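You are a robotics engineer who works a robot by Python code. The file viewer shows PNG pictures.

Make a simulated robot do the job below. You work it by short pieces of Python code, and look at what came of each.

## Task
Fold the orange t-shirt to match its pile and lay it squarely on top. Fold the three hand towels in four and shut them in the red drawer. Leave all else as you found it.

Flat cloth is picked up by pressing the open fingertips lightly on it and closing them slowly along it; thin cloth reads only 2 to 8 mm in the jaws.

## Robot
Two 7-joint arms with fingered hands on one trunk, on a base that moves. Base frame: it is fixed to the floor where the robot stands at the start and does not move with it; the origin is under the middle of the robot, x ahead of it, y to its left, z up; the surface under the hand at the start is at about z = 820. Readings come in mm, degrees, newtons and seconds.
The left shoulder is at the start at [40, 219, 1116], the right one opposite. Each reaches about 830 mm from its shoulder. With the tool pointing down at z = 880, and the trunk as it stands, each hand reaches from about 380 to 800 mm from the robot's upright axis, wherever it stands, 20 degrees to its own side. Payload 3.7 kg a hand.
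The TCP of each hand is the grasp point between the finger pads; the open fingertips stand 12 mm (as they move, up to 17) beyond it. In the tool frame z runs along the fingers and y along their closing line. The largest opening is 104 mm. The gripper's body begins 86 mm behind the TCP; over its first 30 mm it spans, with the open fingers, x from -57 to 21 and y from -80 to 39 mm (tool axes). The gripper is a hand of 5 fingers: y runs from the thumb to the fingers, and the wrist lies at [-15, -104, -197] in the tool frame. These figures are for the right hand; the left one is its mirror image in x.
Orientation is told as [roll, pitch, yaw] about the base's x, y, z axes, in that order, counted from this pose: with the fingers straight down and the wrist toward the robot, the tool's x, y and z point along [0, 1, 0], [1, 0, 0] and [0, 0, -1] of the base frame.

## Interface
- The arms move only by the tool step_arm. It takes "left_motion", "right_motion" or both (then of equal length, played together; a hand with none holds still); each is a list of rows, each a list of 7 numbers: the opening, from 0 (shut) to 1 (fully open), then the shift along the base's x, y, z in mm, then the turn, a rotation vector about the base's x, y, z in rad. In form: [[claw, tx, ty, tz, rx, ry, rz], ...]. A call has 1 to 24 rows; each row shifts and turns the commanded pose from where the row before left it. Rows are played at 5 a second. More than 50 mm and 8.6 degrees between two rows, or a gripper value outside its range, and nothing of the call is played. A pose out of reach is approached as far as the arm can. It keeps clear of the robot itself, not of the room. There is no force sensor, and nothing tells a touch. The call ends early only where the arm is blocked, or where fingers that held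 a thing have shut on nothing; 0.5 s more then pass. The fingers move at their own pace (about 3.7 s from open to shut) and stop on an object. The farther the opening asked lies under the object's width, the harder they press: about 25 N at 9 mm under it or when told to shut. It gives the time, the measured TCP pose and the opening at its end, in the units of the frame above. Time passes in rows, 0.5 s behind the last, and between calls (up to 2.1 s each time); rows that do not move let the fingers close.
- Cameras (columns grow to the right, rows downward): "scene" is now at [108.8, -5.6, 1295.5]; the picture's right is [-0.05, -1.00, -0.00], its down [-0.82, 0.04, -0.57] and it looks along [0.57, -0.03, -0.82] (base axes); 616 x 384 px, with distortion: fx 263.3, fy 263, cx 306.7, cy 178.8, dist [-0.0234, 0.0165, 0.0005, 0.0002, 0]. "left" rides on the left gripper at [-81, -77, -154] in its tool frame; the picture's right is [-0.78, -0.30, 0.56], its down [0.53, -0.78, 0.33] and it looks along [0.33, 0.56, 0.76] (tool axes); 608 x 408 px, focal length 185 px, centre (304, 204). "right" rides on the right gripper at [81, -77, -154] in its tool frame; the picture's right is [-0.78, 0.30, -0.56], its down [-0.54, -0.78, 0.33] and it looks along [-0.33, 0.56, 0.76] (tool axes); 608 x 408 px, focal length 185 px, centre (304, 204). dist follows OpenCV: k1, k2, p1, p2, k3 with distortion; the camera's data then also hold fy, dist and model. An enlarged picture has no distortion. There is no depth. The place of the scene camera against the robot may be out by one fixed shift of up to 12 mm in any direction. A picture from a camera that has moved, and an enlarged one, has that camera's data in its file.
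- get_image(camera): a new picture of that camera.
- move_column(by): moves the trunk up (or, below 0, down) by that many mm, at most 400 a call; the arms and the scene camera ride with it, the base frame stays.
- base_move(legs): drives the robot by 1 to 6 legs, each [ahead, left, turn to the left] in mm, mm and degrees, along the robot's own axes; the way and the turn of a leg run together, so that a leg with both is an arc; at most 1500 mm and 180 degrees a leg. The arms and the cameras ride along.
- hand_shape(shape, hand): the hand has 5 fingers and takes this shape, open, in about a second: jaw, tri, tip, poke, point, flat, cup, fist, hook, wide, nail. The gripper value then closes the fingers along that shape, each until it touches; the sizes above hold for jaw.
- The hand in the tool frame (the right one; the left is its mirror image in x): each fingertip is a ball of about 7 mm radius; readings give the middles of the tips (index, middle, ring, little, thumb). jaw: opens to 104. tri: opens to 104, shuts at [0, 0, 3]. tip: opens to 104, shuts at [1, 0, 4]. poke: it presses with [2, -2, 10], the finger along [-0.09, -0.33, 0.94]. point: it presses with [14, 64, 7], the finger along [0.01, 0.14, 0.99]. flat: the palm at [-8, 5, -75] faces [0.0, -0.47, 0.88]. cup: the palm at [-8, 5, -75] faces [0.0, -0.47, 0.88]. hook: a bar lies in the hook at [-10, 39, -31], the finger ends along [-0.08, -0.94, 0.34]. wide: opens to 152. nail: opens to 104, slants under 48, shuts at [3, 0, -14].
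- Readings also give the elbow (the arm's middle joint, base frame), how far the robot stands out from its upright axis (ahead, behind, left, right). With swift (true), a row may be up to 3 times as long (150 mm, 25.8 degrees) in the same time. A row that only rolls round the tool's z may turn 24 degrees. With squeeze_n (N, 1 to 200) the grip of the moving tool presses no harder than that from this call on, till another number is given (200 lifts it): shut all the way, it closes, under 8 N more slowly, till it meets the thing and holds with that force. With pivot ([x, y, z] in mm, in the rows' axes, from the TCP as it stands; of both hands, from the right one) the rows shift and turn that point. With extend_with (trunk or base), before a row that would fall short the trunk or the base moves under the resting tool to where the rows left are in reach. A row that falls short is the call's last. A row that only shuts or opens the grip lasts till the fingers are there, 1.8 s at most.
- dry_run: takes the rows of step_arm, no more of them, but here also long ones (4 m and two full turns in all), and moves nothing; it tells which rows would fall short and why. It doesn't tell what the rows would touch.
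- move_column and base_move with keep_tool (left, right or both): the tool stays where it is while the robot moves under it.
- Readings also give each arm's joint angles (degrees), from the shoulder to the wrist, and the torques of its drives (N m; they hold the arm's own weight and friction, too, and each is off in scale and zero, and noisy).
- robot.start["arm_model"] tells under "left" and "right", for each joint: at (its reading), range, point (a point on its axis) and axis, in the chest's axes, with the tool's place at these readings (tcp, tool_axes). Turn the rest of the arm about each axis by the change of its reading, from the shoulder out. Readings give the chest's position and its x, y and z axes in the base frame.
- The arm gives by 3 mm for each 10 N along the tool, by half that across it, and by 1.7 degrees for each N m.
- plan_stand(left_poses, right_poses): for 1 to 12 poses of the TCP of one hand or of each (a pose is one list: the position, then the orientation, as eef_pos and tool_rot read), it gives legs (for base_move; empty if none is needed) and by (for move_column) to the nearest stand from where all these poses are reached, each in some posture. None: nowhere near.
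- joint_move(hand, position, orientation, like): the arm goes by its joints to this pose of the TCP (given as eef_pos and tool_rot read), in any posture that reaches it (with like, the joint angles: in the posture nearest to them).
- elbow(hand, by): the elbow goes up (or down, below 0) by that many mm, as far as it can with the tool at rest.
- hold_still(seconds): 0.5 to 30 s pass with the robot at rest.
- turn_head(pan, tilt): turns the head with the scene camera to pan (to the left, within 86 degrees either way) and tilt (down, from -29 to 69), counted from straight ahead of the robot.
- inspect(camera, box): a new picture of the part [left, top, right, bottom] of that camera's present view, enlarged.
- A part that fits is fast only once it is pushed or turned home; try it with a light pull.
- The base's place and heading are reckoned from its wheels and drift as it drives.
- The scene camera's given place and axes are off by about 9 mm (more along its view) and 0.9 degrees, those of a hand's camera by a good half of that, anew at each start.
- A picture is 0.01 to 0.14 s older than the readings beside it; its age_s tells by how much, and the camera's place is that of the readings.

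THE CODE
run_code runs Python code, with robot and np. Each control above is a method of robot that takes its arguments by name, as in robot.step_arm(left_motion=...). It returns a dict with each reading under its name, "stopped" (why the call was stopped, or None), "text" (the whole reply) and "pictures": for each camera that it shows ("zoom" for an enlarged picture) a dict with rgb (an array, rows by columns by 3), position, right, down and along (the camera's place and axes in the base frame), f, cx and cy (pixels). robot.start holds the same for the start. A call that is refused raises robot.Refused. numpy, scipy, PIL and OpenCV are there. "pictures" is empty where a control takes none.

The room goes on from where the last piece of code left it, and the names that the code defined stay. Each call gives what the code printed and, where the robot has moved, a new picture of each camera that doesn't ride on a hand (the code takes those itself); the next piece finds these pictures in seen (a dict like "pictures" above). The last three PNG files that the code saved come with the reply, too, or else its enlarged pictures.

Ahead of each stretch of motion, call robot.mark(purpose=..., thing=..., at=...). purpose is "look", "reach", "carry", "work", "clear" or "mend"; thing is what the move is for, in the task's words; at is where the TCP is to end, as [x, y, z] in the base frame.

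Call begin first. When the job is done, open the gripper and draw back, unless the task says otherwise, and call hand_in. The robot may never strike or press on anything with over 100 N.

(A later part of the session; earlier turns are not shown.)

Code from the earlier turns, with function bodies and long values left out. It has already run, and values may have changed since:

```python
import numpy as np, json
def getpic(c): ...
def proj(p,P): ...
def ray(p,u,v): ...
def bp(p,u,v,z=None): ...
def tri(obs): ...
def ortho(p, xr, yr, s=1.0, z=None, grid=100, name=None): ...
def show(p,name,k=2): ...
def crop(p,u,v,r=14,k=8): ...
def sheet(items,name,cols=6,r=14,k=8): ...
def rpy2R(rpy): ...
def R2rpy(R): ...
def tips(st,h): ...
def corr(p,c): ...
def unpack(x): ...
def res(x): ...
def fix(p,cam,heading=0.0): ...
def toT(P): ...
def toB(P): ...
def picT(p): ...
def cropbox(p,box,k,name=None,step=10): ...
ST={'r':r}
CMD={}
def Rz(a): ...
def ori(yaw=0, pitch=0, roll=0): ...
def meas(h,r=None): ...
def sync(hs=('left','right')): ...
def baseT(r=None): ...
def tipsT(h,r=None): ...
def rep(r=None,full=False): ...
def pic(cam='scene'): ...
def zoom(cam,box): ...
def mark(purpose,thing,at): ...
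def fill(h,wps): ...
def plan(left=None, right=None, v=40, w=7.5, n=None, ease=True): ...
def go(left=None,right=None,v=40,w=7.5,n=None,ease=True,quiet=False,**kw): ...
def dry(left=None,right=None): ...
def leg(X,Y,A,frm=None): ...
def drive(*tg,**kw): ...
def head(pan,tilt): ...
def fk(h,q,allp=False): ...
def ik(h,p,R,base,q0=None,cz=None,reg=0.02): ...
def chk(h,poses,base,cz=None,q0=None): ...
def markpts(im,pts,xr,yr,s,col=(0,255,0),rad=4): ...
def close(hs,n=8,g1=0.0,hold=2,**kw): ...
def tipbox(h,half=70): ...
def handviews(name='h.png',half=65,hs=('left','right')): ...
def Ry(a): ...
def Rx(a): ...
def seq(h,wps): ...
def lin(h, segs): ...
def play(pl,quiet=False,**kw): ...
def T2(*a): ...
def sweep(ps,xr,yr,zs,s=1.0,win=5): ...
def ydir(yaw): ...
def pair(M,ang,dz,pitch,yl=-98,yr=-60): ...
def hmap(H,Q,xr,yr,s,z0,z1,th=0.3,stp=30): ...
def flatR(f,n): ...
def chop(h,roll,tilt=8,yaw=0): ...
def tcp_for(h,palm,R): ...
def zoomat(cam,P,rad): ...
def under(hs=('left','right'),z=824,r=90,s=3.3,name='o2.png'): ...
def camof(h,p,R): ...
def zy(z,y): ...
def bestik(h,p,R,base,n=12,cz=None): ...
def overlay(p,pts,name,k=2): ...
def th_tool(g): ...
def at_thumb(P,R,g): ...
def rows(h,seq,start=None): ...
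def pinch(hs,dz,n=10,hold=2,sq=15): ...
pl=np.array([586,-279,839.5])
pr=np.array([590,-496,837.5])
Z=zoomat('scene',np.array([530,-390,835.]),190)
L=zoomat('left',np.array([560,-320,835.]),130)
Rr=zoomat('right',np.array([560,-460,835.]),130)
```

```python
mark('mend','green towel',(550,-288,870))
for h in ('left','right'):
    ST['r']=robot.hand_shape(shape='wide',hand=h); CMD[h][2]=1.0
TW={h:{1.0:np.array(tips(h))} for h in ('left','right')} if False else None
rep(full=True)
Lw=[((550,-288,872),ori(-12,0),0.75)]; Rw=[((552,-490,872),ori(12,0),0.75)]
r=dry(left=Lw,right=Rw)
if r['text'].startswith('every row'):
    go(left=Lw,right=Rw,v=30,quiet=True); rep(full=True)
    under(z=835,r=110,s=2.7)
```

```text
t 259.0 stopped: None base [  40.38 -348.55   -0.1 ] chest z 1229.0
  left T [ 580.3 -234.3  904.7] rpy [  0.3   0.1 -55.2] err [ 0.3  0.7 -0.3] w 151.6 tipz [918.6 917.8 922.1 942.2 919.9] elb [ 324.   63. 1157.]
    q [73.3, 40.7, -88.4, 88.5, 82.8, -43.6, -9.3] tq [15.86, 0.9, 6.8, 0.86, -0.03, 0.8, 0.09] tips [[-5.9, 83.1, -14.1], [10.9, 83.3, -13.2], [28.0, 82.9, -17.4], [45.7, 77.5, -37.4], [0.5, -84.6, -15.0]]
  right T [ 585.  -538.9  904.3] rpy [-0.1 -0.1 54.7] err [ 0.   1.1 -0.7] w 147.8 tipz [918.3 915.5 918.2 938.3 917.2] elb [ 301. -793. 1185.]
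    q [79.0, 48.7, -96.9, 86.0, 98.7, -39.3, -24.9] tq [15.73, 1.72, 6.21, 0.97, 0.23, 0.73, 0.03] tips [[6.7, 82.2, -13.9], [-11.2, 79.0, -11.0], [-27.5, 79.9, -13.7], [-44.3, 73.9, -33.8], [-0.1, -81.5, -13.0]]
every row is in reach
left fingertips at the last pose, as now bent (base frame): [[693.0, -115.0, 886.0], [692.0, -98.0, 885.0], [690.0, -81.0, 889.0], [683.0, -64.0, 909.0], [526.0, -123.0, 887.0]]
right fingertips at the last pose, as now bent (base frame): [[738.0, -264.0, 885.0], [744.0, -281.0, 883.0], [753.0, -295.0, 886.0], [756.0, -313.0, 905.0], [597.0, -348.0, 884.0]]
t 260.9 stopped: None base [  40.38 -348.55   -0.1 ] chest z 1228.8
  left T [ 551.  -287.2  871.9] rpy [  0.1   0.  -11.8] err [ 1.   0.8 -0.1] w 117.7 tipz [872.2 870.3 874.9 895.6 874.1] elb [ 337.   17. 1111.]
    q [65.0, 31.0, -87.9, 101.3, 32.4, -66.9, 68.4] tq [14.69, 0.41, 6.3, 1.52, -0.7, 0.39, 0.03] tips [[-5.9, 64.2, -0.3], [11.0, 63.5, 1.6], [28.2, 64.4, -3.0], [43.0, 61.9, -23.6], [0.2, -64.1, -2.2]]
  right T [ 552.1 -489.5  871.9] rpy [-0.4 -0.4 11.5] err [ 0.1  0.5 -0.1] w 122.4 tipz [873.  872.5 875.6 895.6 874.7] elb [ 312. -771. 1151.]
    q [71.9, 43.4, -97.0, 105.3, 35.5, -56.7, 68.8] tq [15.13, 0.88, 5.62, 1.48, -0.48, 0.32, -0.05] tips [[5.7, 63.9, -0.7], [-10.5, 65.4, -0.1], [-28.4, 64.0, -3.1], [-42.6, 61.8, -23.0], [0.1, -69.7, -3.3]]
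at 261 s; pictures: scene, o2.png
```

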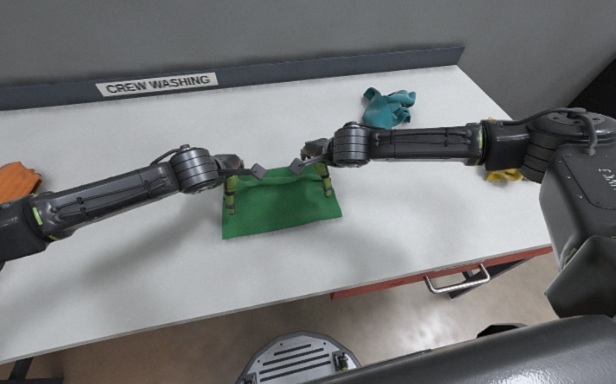

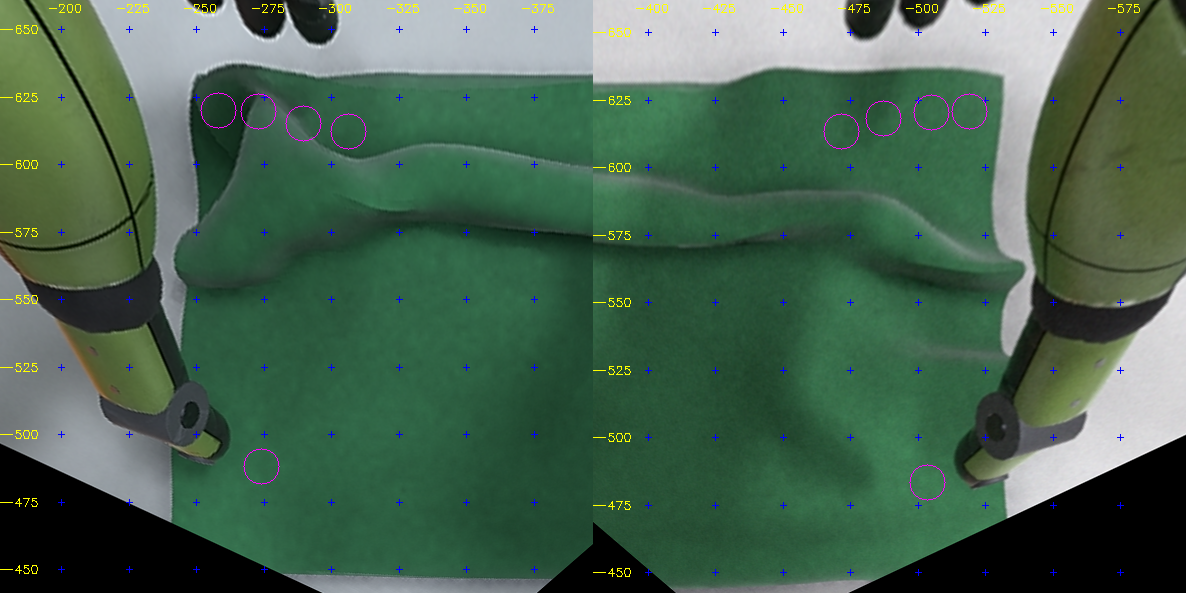

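```python
Rl=ori(-12,-1.2); Rr_=ori(12,-0.8)
pl=np.array([556,-294,834.5]); pr=np.array([556,-494,831.])
mark('mend','green towel',pl)
play({'left':lin('left',[(pl+[0,0,8],Rl,None,2),(pl,None,None,2)]),'right':lin('right',[(pr+[0,0,8],Rr_,None,2),(pr,None,None,2)])})
print(tipsT('left').round(1)); print(tipsT('right').round(1))
handviews(half=110)
```

```text
t 262.3 stopped: None base [  40.29 -348.52   -0.1 ] chest z 1228.7
  left T [ 556.3 -293.5  836.2] rpy [  0.1  -1.6 -11.9] err [0.3 0.5 1.7] w 115.6 tipz [838.  836.4 841.1 859.9 835.2] elb [ 333.    6. 1091.]
  right T [ 556.2 -493.   832.9] rpy [-0.1 -1.4 11.7] err [0.2 1.  1.9] w 113.8 tipz [834.  833.4 837.6 857.3 832.1] elb [ 310. -765. 1133.]
[[ 618.3 -312.4  838. ]
 [ 620.7 -295.8  836.4]
 [ 624.4 -279.4  841.1]
 [ 625.3 -264.2  859.9]
 [ 494.3 -280.2  835.2]]
[[ 617.5 -474.7  834. ]
 [ 620.8 -490.9  833.4]
 [ 624.6 -507.9  837.6]
 [ 625.3 -521.9  857.3]
 [ 493.6 -506.   832.1]]
at 262 s; pictures: scene, h.png
```

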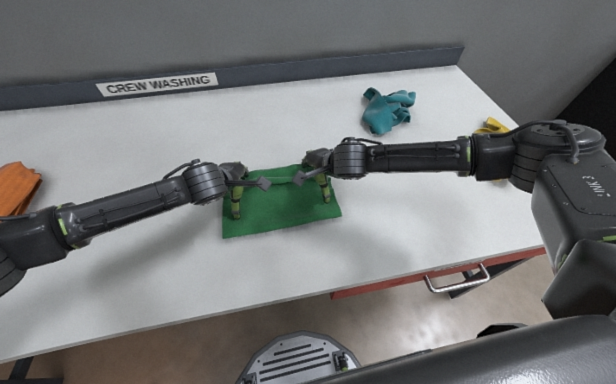

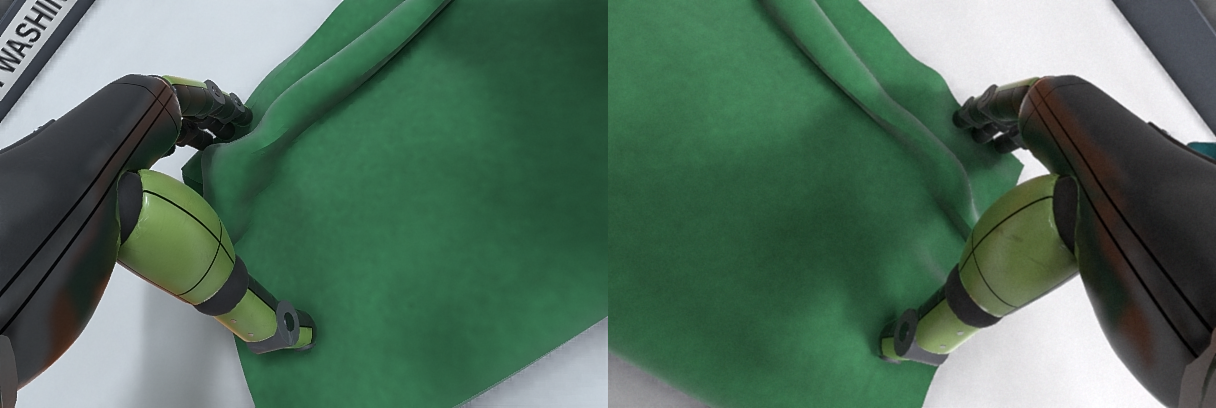

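```python
pl_={}
for h,yaw,pit in (('left',-12,-0.5),('right',12,-0.2)):
    p0=CMD[h][0]; R=ori(yaw,pit); yd=Rz(yaw)@np.array([1.,0,0]); sq=[(p0,R,0.75)]
    for f_ in np.linspace(0,1,8)[1:]:
        sq.append((p0-yd*19*f_+[0,0,-13*f_**1.15],R,0.75+0.25*f_))
    pl_[h]=sq
play(pl_)
print(tipsT('left').round(1)); print(tipsT('right').round(1))
handviews(half=130)
Z=zoomat('scene',np.array([530,-390,835.]),190); show(Z,'s.png',2)
```

```text
t 264.9 stopped: None base [  40.41 -348.45   -0.1 ] chest z 1228.4
  left T [ 538.  -289.1  822.2] rpy [  0.1  -0.8 -11.9] err [0.6 0.9 0.7] w 152.0 tipz [838.9 837.6 840.1 861.1 836.3] elb [ 325.   13. 1083.]
  right T [ 537.4 -497.   819.3] rpy [-0.1 -0.6 11.7] err [-0.   0.9  1.3] w 151.7 tipz [834.8 834.3 836.5 857.1 833.5] elb [ 302. -771. 1126.]
[[ 617.5 -312.3  838.9]
 [ 622.5 -296.1  837.6]
 [ 624.5 -278.6  840.1]
 [ 622.1 -260.6  861.1]
 [ 456.5 -271.4  836.3]]
[[ 617.3 -474.7  834.8]
 [ 621.8 -491.   834.3]
 [ 623.5 -506.4  836.5]
 [ 621.6 -525.8  857.1]
 [ 455.5 -514.6  833.5]]
at 265 s; pictures: scene, h.png, s.png
```

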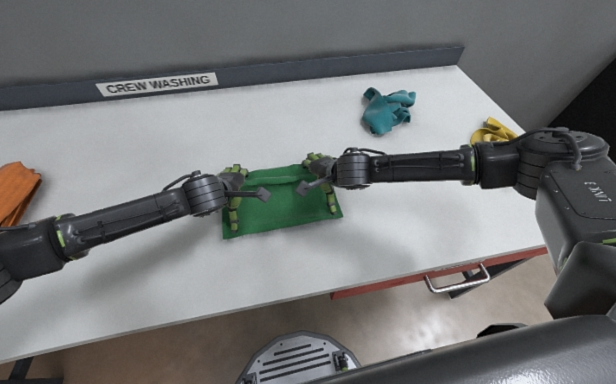

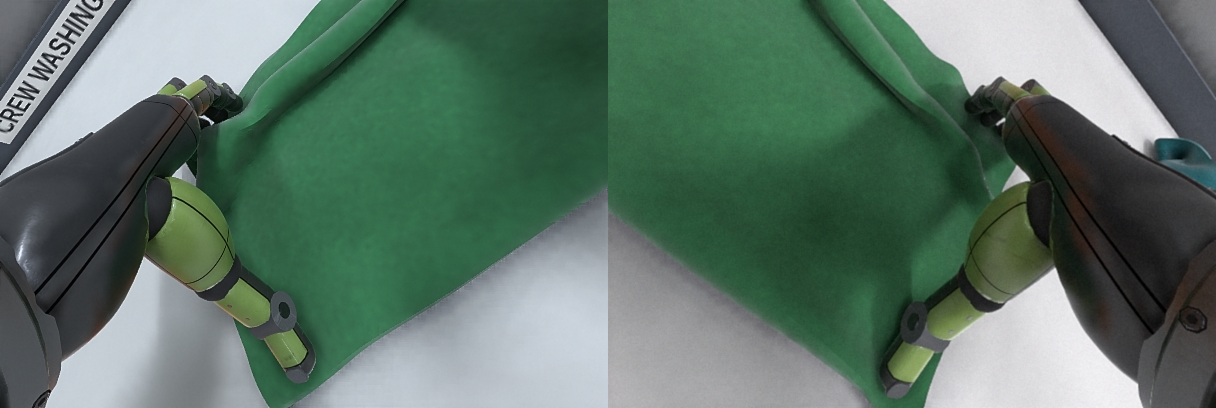

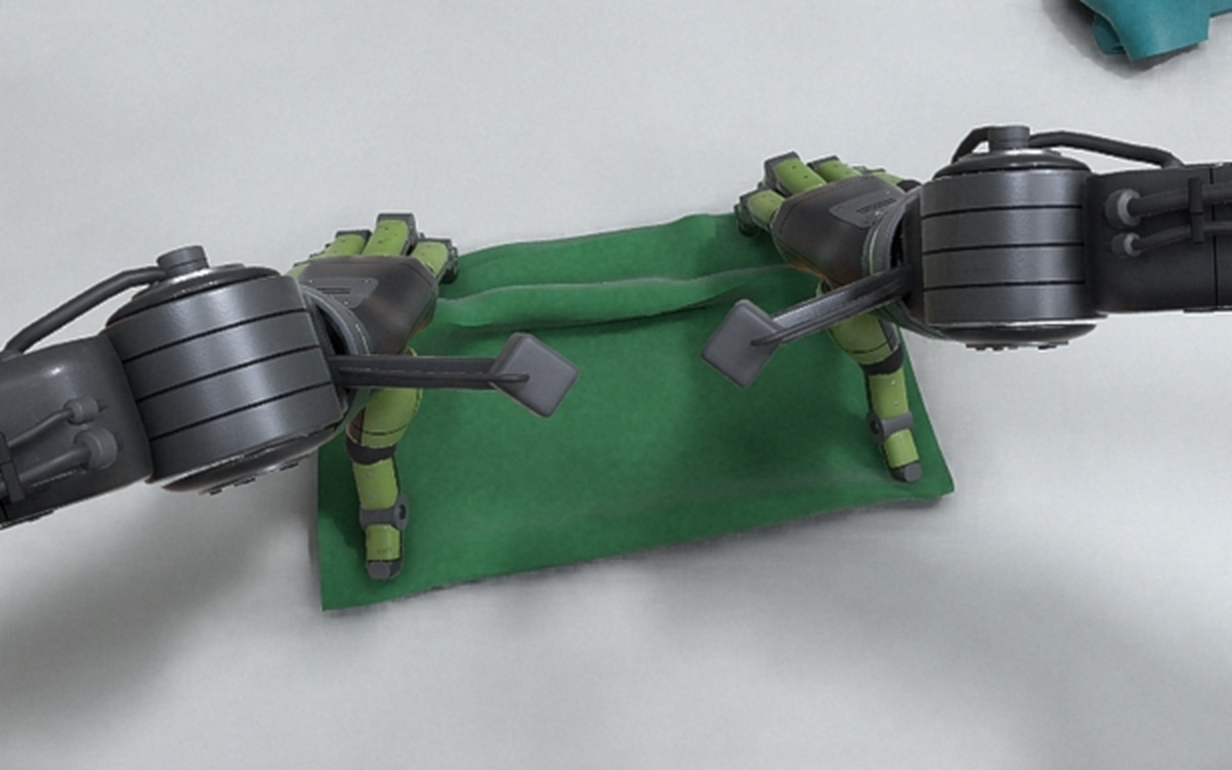

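```python
Rl=ori(-14,0); Rr_=ori(14,0)
Lw=[((545,-292,862),Rl,0.8),((590,-296,876),Rl,0.3),((617,-299,862),Rl,0.04)]
Rw=[((545,-494,860),Rr_,0.8),((590,-490,874),Rr_,0.3),((617,-485,860),Rr_,0.04)]
r=dry(left=Lw,right=Rw)
if r['text'].startswith('every row'):
    mark('mend','green towel',Lw[-1][0])
    go(left=Lw,right=Rw,n=14,quiet=True); rep(full=True)
    under(z=835,r=70,s=4.2)
```

```text
every row is in reach
left fingertips at the last pose, as now bent (base frame): [[760.0, -109.0, 876.0], [761.0, -92.0, 876.0], [759.0, -75.0, 879.0], [752.0, -59.0, 899.0], [594.0, -111.0, 877.0]]
right fingertips at the last pose, as now bent (base frame): [[798.0, -238.0, 874.0], [808.0, -252.0, 873.0], [815.0, -266.0, 876.0], [819.0, -285.0, 896.0], [657.0, -328.0, 874.0]]
t 268.2 stopped: None base [  40.38 -348.55   -0.1 ] chest z 1229.2
  left T [ 616.8 -298.6  861.1] rpy [  0.3   0.2 -14.1] err [-0.2  0.4 -0.9] w 11.3 tipz [857.9 857.5 860.6 872.8 859. ] elb [ 357.  -19. 1116.]
    q [67.4, 23.8, -87.8, 82.7, 39.0, -57.4, 57.6] tq [16.34, 0.23, 5.91, 1.76, -0.72, 0.42, 0.1] tips [[-6.6, 7.8, 3.1], [9.5, 11.0, 3.6], [27.6, 7.4, 0.6], [42.8, 8.3, -11.5], [0.2, -12.9, 2.1]]
  right T [ 616.8 -484.9  858.7] rpy [-0.  -0.1 13.8] err [-0.2  0.1 -1.3] w 12.0 tipz [855.7 854.  858.7 870.5 856.5] elb [ 337. -738. 1151.]
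    q [73.4, 36.1, -97.5, 87.5, 44.3, -47.2, 57.6] tq [16.54, 1.55, 5.69, 1.61, -0.47, 0.41, 0.07] tips [[6.0, 8.8, 3.0], [-10.8, 9.8, 4.7], [-27.4, 10.9, 0.0], [-43.4, 12.0, -11.8], [0.1, -13.8, 2.2]]
at 268 s; pictures: scene, o2.png
```

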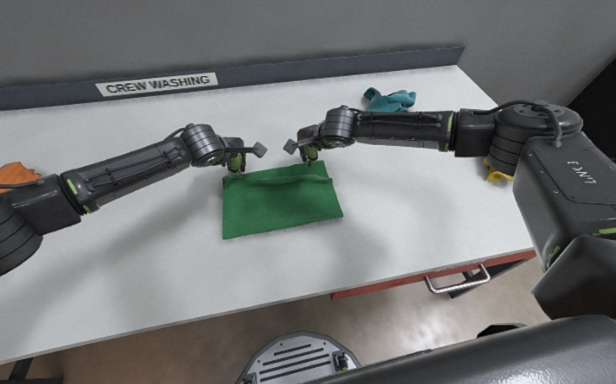

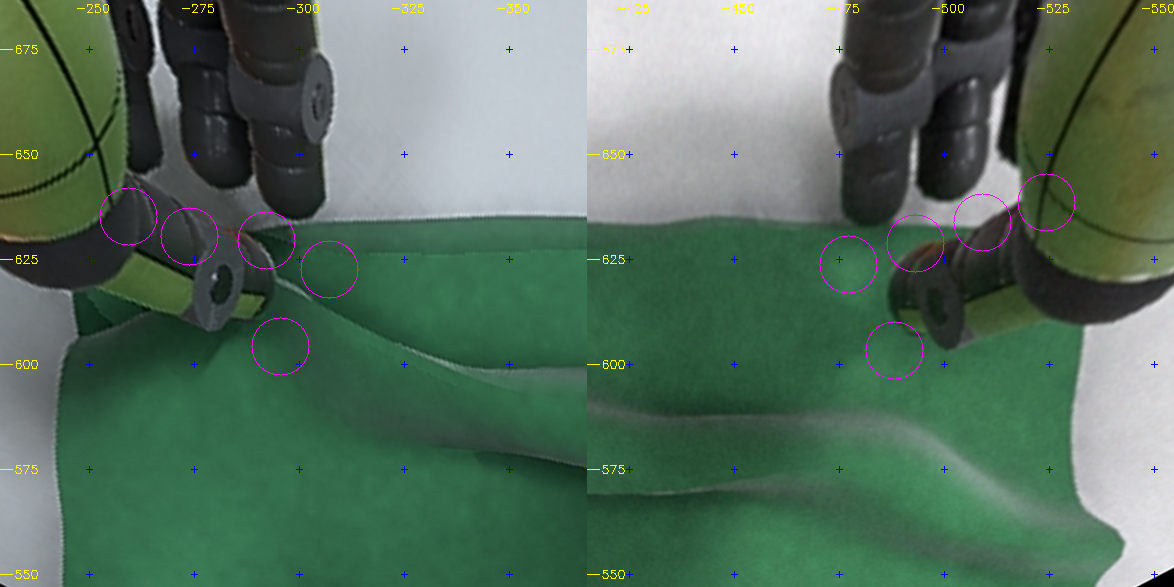

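```python
Z=zoomat('scene',np.array([570,-390,835.]),180); show(Z,'s.png',2)
L=zoomat('left',np.array([590,-300,840.]),80); show(L,'l.png',2)
Rr=zoomat('right',np.array([590,-340,840.]),120); show(Rr,'r.png',2)
```

```text
at 268 s; pictures: s.png, l.png, r.png
```

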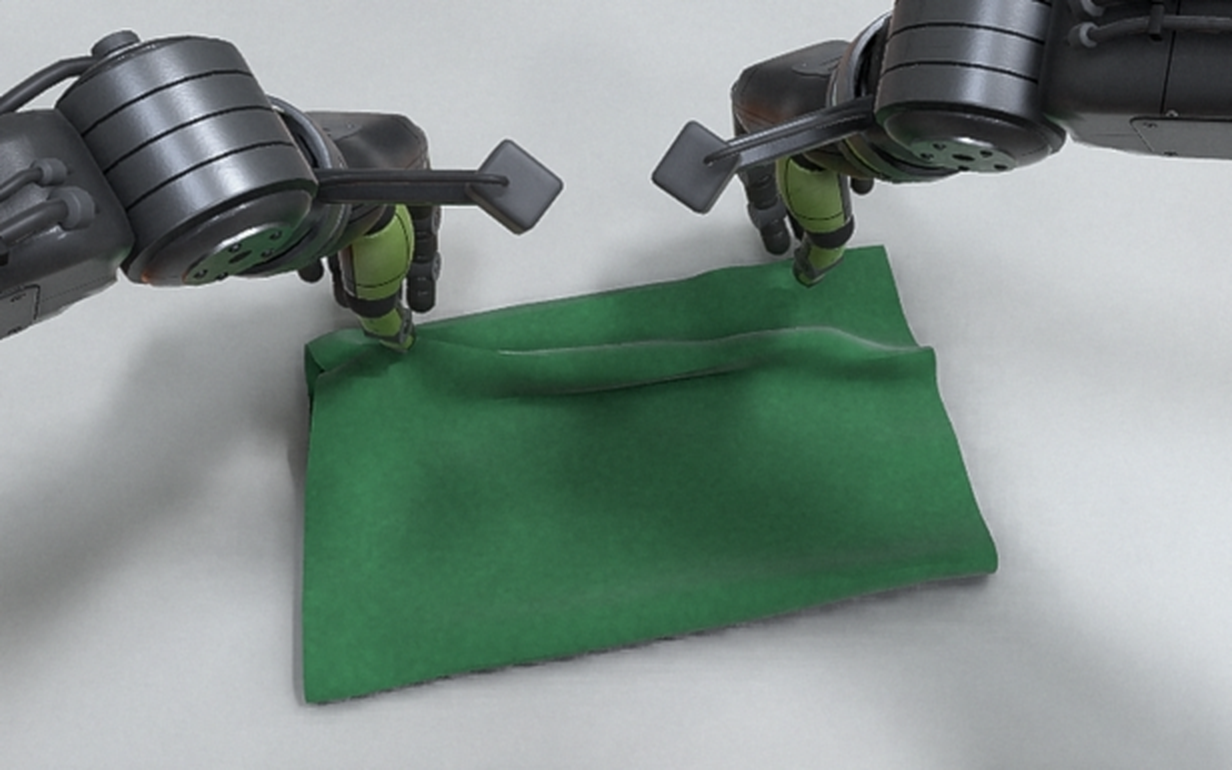

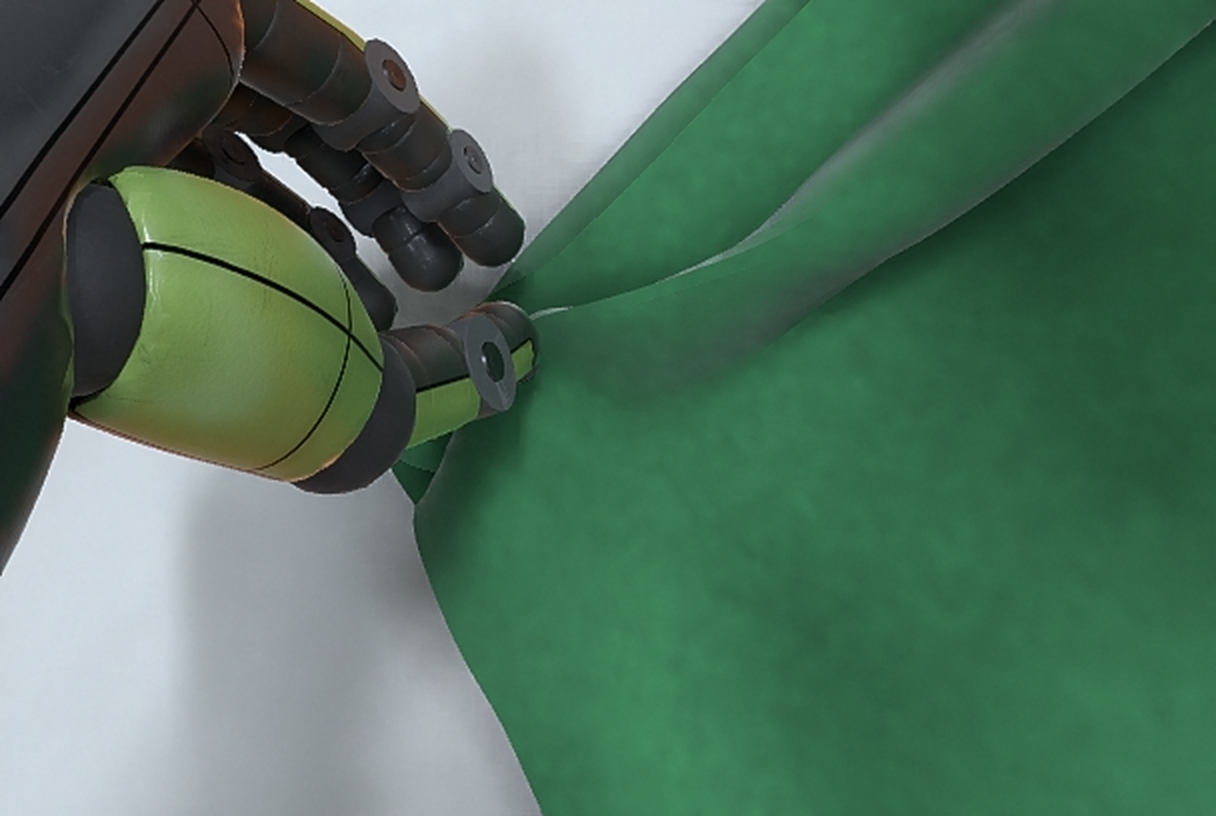

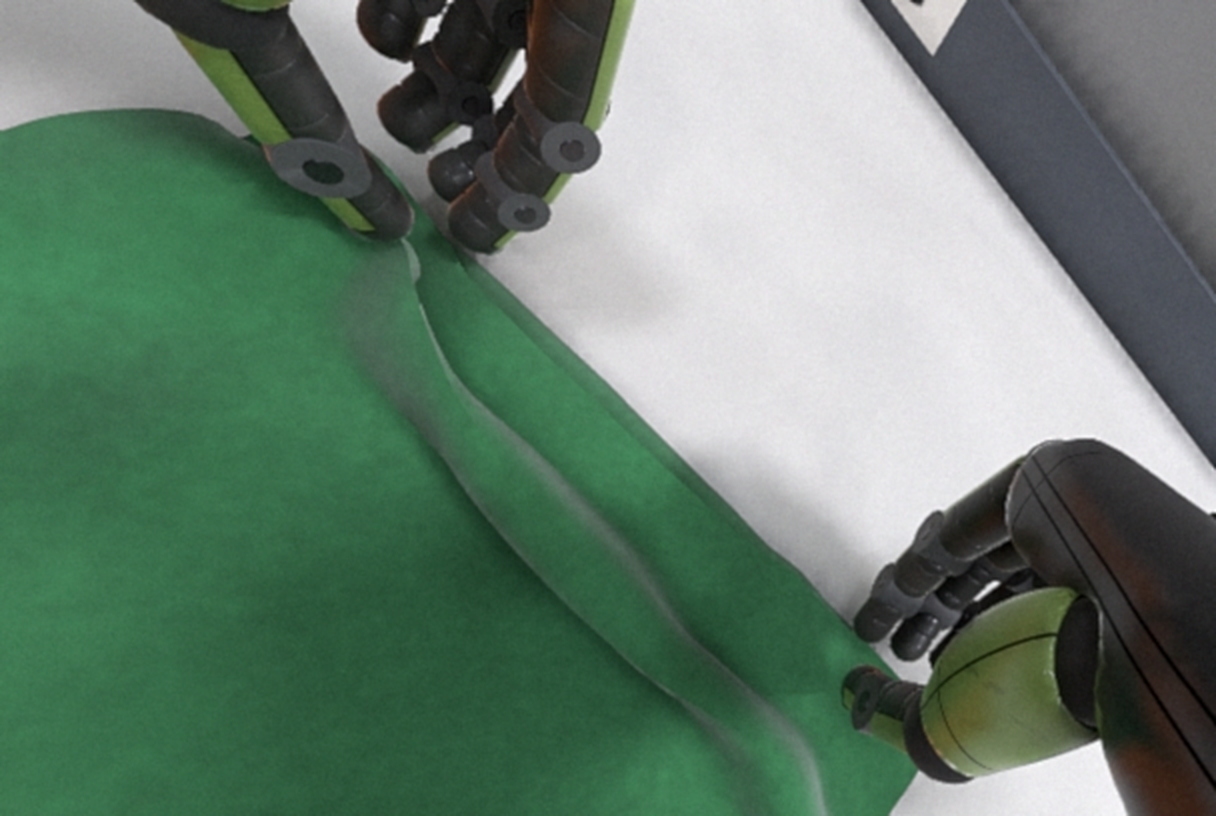

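```python
Rl=ori(-19,0.5); Rr_=ori(9,0.5)
def stroke(h,yaw,R,pf,ztip,gs):
    yd=Rz(yaw)@np.array([1.,0,0]); out=[]
    for g in gs:
        y=8+76*g; zt=3.6 if y<59 else 3.6-0.71*(y-59)
        out.append((np.array([pf[0],pf[1],0])-yd*y+[0,0,ztip+zt],R,g))
    return out
pfl=(622,-313); pfr=(623,-495)
sl=stroke('left',-19,Rl,pfl,834.5,np.linspace(0.04,0.52,10)); sr=stroke('right',9,Rr_,pfr,831.5,np.linspace(0.04,0.52,10))
a=lin('left',[(sl[0][0]+[20,0,20],Rl,None,2),(sl[0][0]+[18,0,3],None,None,1),(sl[0][0]+[0,0,2],None,None,2)])
b=lin('right',[(sr[0][0]+[3,0,20],Rr_,None,2),(sr[0][0]+[2,0,8],None,None,1),(sr[0][0]+[0,0,2],None,None,2)])
play({'left':a+sl,'right':b+sr})
print(tipsT('left').round(1)); print(tipsT('right').round(1))
handviews(half=130)
Z=zoomat('scene',np.array([530,-390,835.]),190); show(Z,'s.png',2)
```

```text
t 271.7 stopped: None base [  40.32 -348.42   -0.1 ] chest z 1228.0
  left T [ 576.  -296.3  838. ] rpy [  0.2   0.8 -18.8] err [-1.   1.2 -0.1] w 85.0 tipz [833.3 833.1 837.4 852.4 835.5] elb [ 343.    1. 1104.]
  right T [ 576.  -501.8  834.7] rpy [-0.1  0.6  8.8] err [-0.1  0.6 -0.4] w 82.0 tipz [830.1 831.1 834.9 848.5 833.3] elb [ 317. -758. 1137.]
[[ 618.7 -317.   833.3]
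 [ 622.9 -300.9  833.1]
 [ 629.9 -284.5  837.4]
 [ 634.9 -272.2  852.4]
 [ 524.3 -280.4  835.5]]
[[ 620.7 -488.6  830.1]
 [ 623.2 -506.   831.1]
 [ 627.  -522.2  834.9]
 [ 627.4 -536.   848.5]
 [ 523.3 -510.1  833.3]]
at 272 s; pictures: scene, h.png, s.png
```

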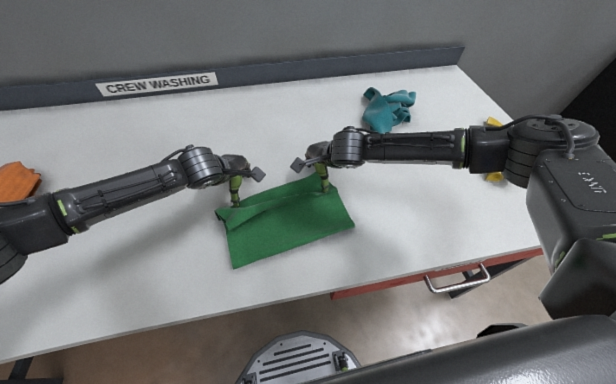

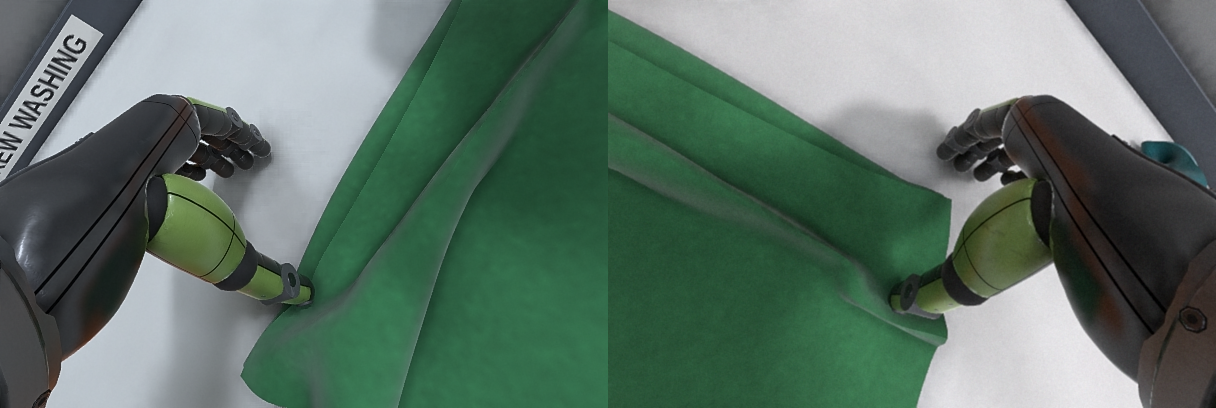

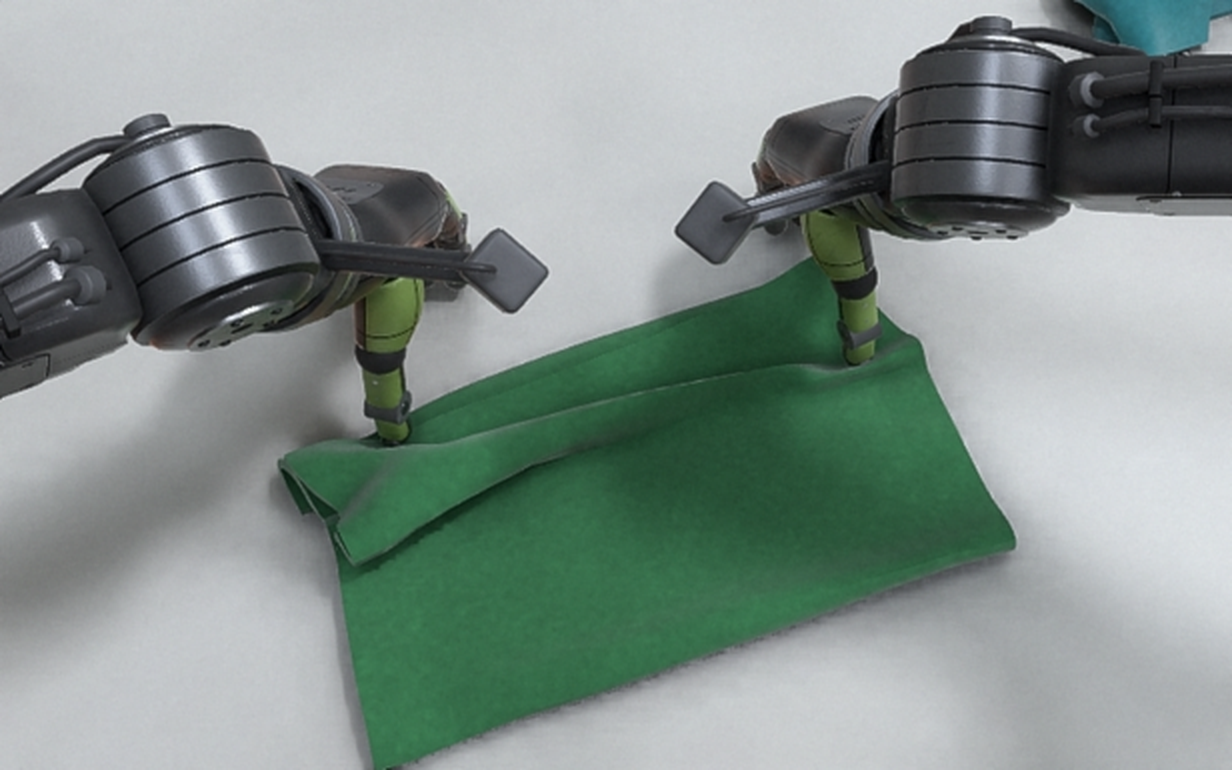

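```python
mark('mend','green towel',(540,-255,910))
go(left=[((578,-296,870),None,None),((540,-255,910),ori(-25,0),0.68)],right=[((578,-502,868),None,None),((545,-535,910),ori(25,0),0.68)],v=30,quiet=True)
for h in ('left','right'):
    ST['r']=robot.hand_shape(shape='jaw',hand=h); CMD[h][2]=1.0
rep()
Z=zoomat('scene',np.array([490,-390,835.]),190); show(Z,'s.png',2)
L=zoomat('left',np.array([500,-310,835.]),120); show(L,'l.png',2)
Rr=zoomat('right',np.array([530,-470,835.]),120); show(Rr,'r.png',2)
```

```text
t 275.5 stopped: None base [  40.38 -348.55   -0.1 ] chest z 1228.5
  left T [ 539.7 -253.6  909.2] rpy [  0.2   0.1 -24.9] err [-0.3  1.4 -0.8] w 97.2 tipz [906.  905.1 908.5 928.3 908.9] elb [ 318.   64. 1142.]
  right T [ 545.2 -534.4  908.9] rpy [-0.3 -0.3 24.6] err [ 0.2  0.6 -1.1] w 102.0 tipz [906.2 905.8 910.4 928.8 908.4] elb [ 278. -813. 1189.]
at 276 s; pictures: scene, s.png, l.png, r.png
```

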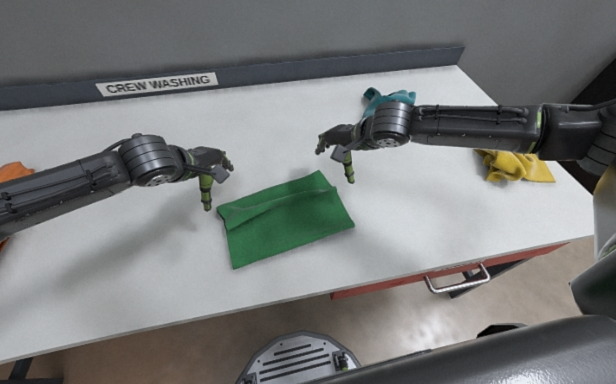

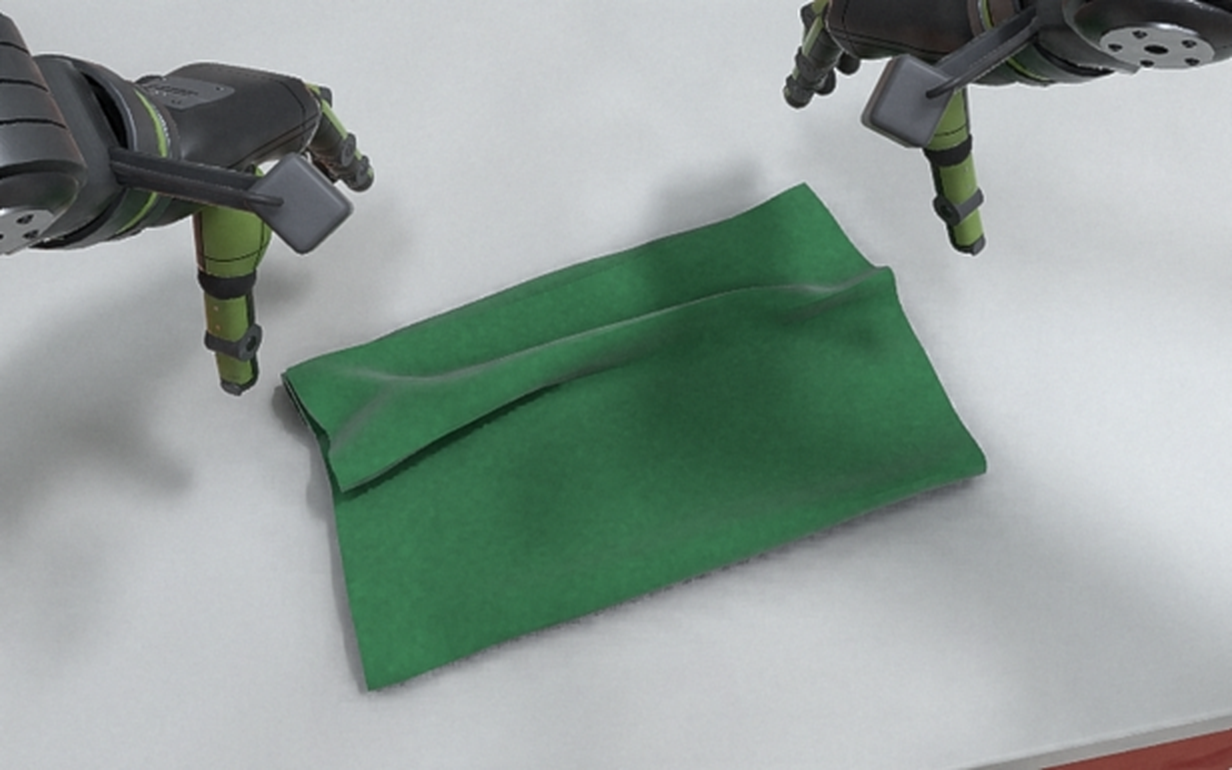

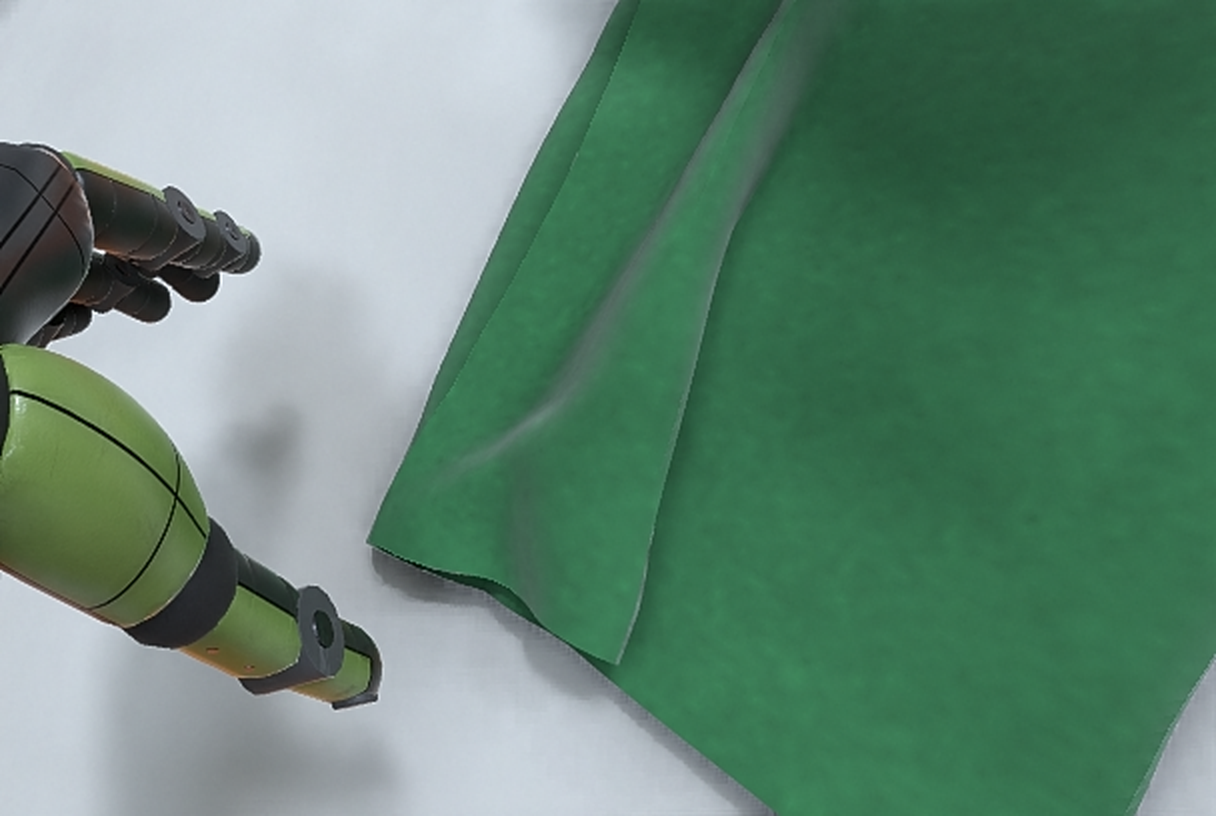

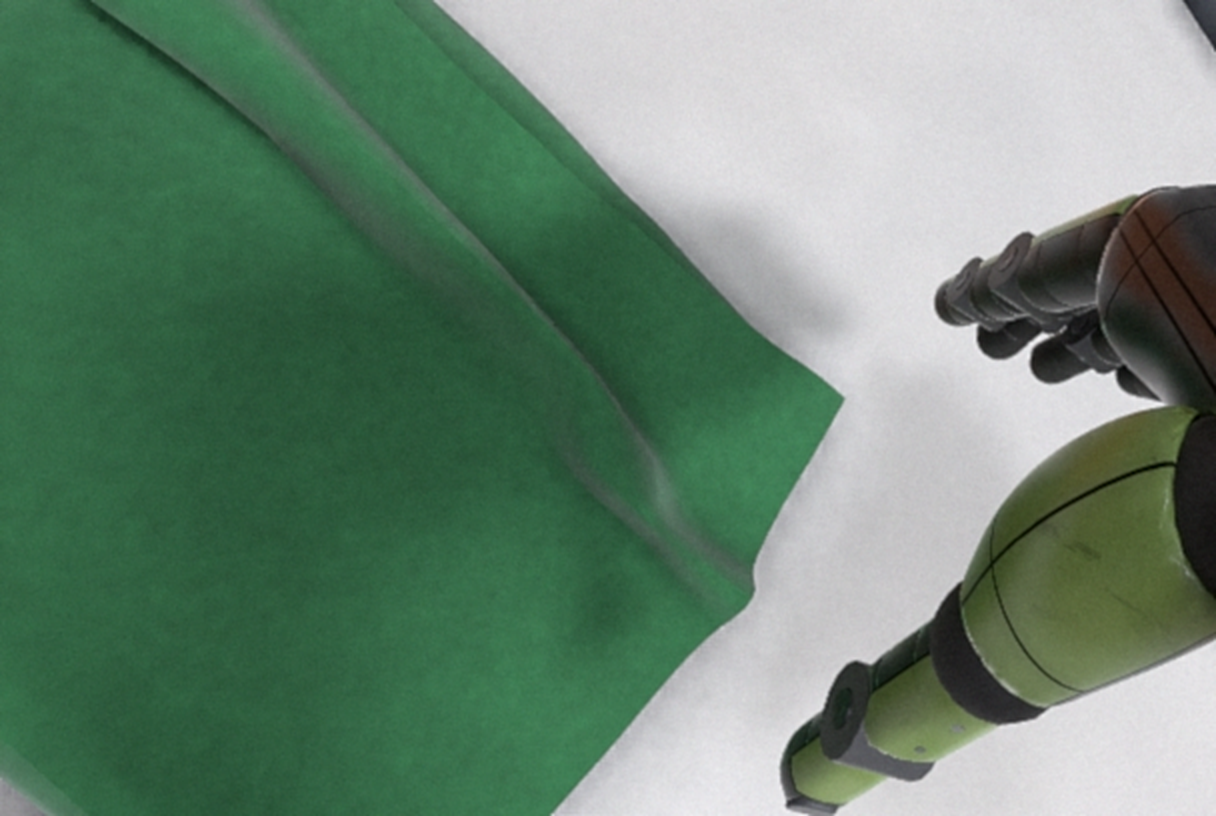

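```python
for nm,u,v in (('nl',369,690),('nr',986,468),('fl',284,376),('fr',806,184)): print(nm,bp(Z,u/2,v/2,828).round(0))
print('fl',T2((Z,284,376),(L,368,543)))
print('Z tip',T2((Z,342,491),(L,618,663)))
print('hump L',T2((Z,385,385),(L,535,425)))
print('side ridge R',T2((Z,890,268),(Rr,754,585)))
print('fr',T2((Z,806,184),(Rr,844,398)))
o=ortho(Z,(330,650),(-600,-180),s=2.5,z=832,grid=50,name='o.png')
L2=zoomat('left',np.array([490,-255,835.]),55); show(L2,'l.png',2)
Z2=zoomat('scene',np.array([490,-255,835.]),70); show(Z2,'s.png',2)
```

```text
nl [ 366. -261.  828.]
nr [ 412. -557.  828.]
fl [ 535. -226.  828.]
fr [ 603. -515.  828.]
fl (array([ 546., -222.,  811.]), array([0.4, 0.4]))
Z tip (array([ 460., -255.,  836.]), array([0.7, 0.7]))
hump L (array([ 503., -287.,  858.]), array([7.4, 7.4]))
side ridge R (array([ 531., -539.,  838.]), array([2.5, 2.5]))
fr (array([ 590., -510.,  847.]), array([1.2, 1.2]))
at 278 s; pictures: o.png, l.png, s.png
```

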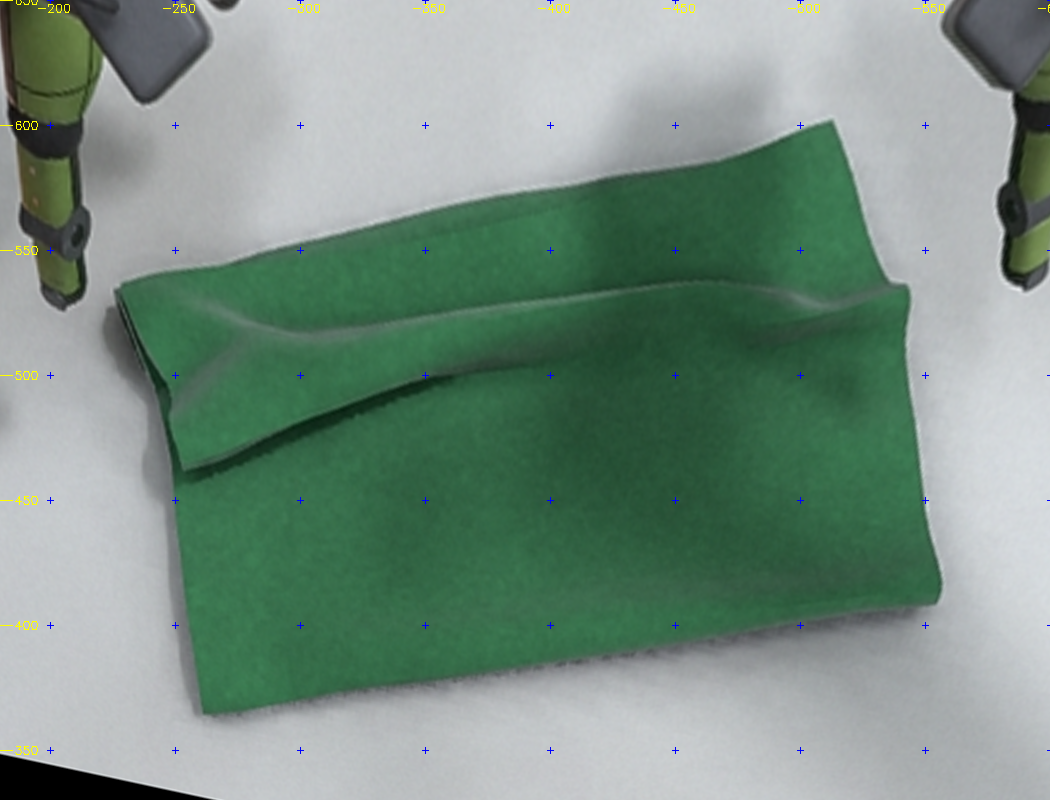

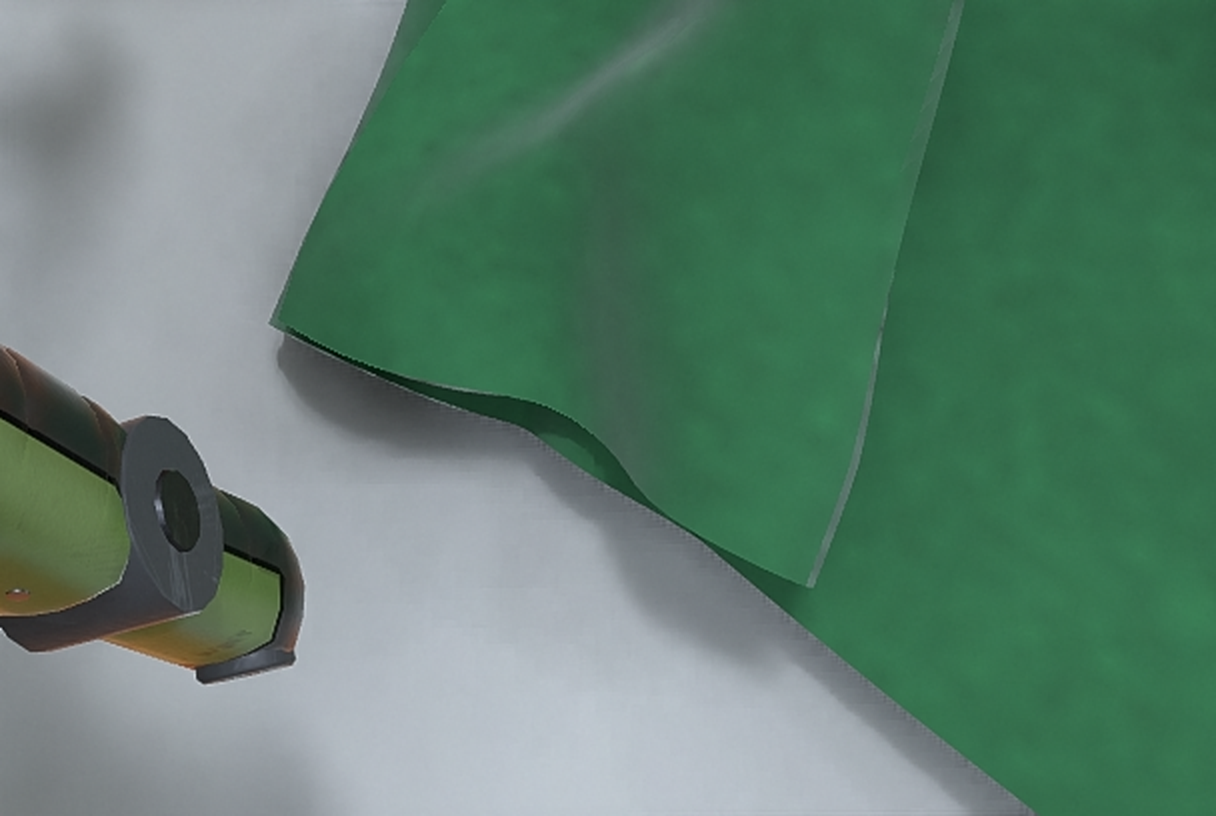

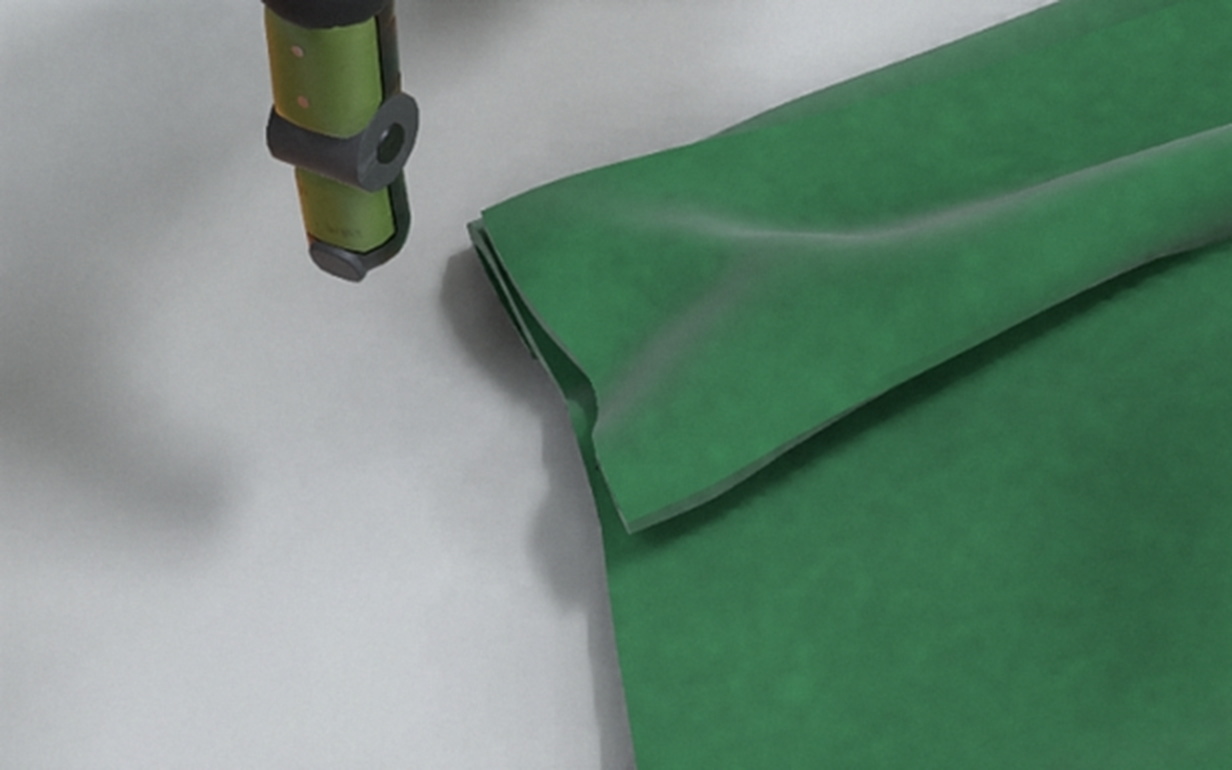

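```python
Lw=[((500,-280,866),ori(-4,0),0.55)]; Rw=[((526,-470,862),ori(20,0),0.45)]
r=dry(left=Lw,right=Rw)
if r['text'].startswith('every row'):
    mark('mend','green towel',Lw[-1][0])
    go(left=Lw,right=Rw,n=8)
    under(z=835,r=70,s=4.2); handviews(half=90)
    L=zoomat('left',np.array([525,-470,840.]),80); show(L,'l.png',2)
```

```text
every row is in reach
left fingertips at the last pose, as now bent (base frame): [[616.0, -116.0, 862.0], [613.0, -99.0, 861.0], [611.0, -82.0, 865.0], [605.0, -68.0, 885.0], [502.0, -135.0, 865.0]]
right fingertips at the last pose, as now bent (base frame): [[683.0, -258.0, 858.0], [693.0, -271.0, 857.0], [703.0, -285.0, 861.0], [710.0, -298.0, 880.0], [591.0, -333.0, 860.0]]
t 282.6 stopped: None base [  40.38 -348.55   -0.1 ] chest z 1227.9
  left T [ 499.8 -279.   866.2] rpy [ 0.   0.1 -3.9] err [-0.2  1.   0.2] w 62.2 tipz [861.  862.  865.9 878.2 863.7] elb [ 325.   26. 1095.]
  right T [ 525.6 -469.9  861.3] rpy [-0.   0.1 19.6] err [-0.4  0.1 -0.7] w 46.2 tipz [856.6 856.7 861.6 873.3 857.5] elb [ 310. -772. 1148.]
at 283 s; pictures: scene, o2.png, h.png, l.png
```

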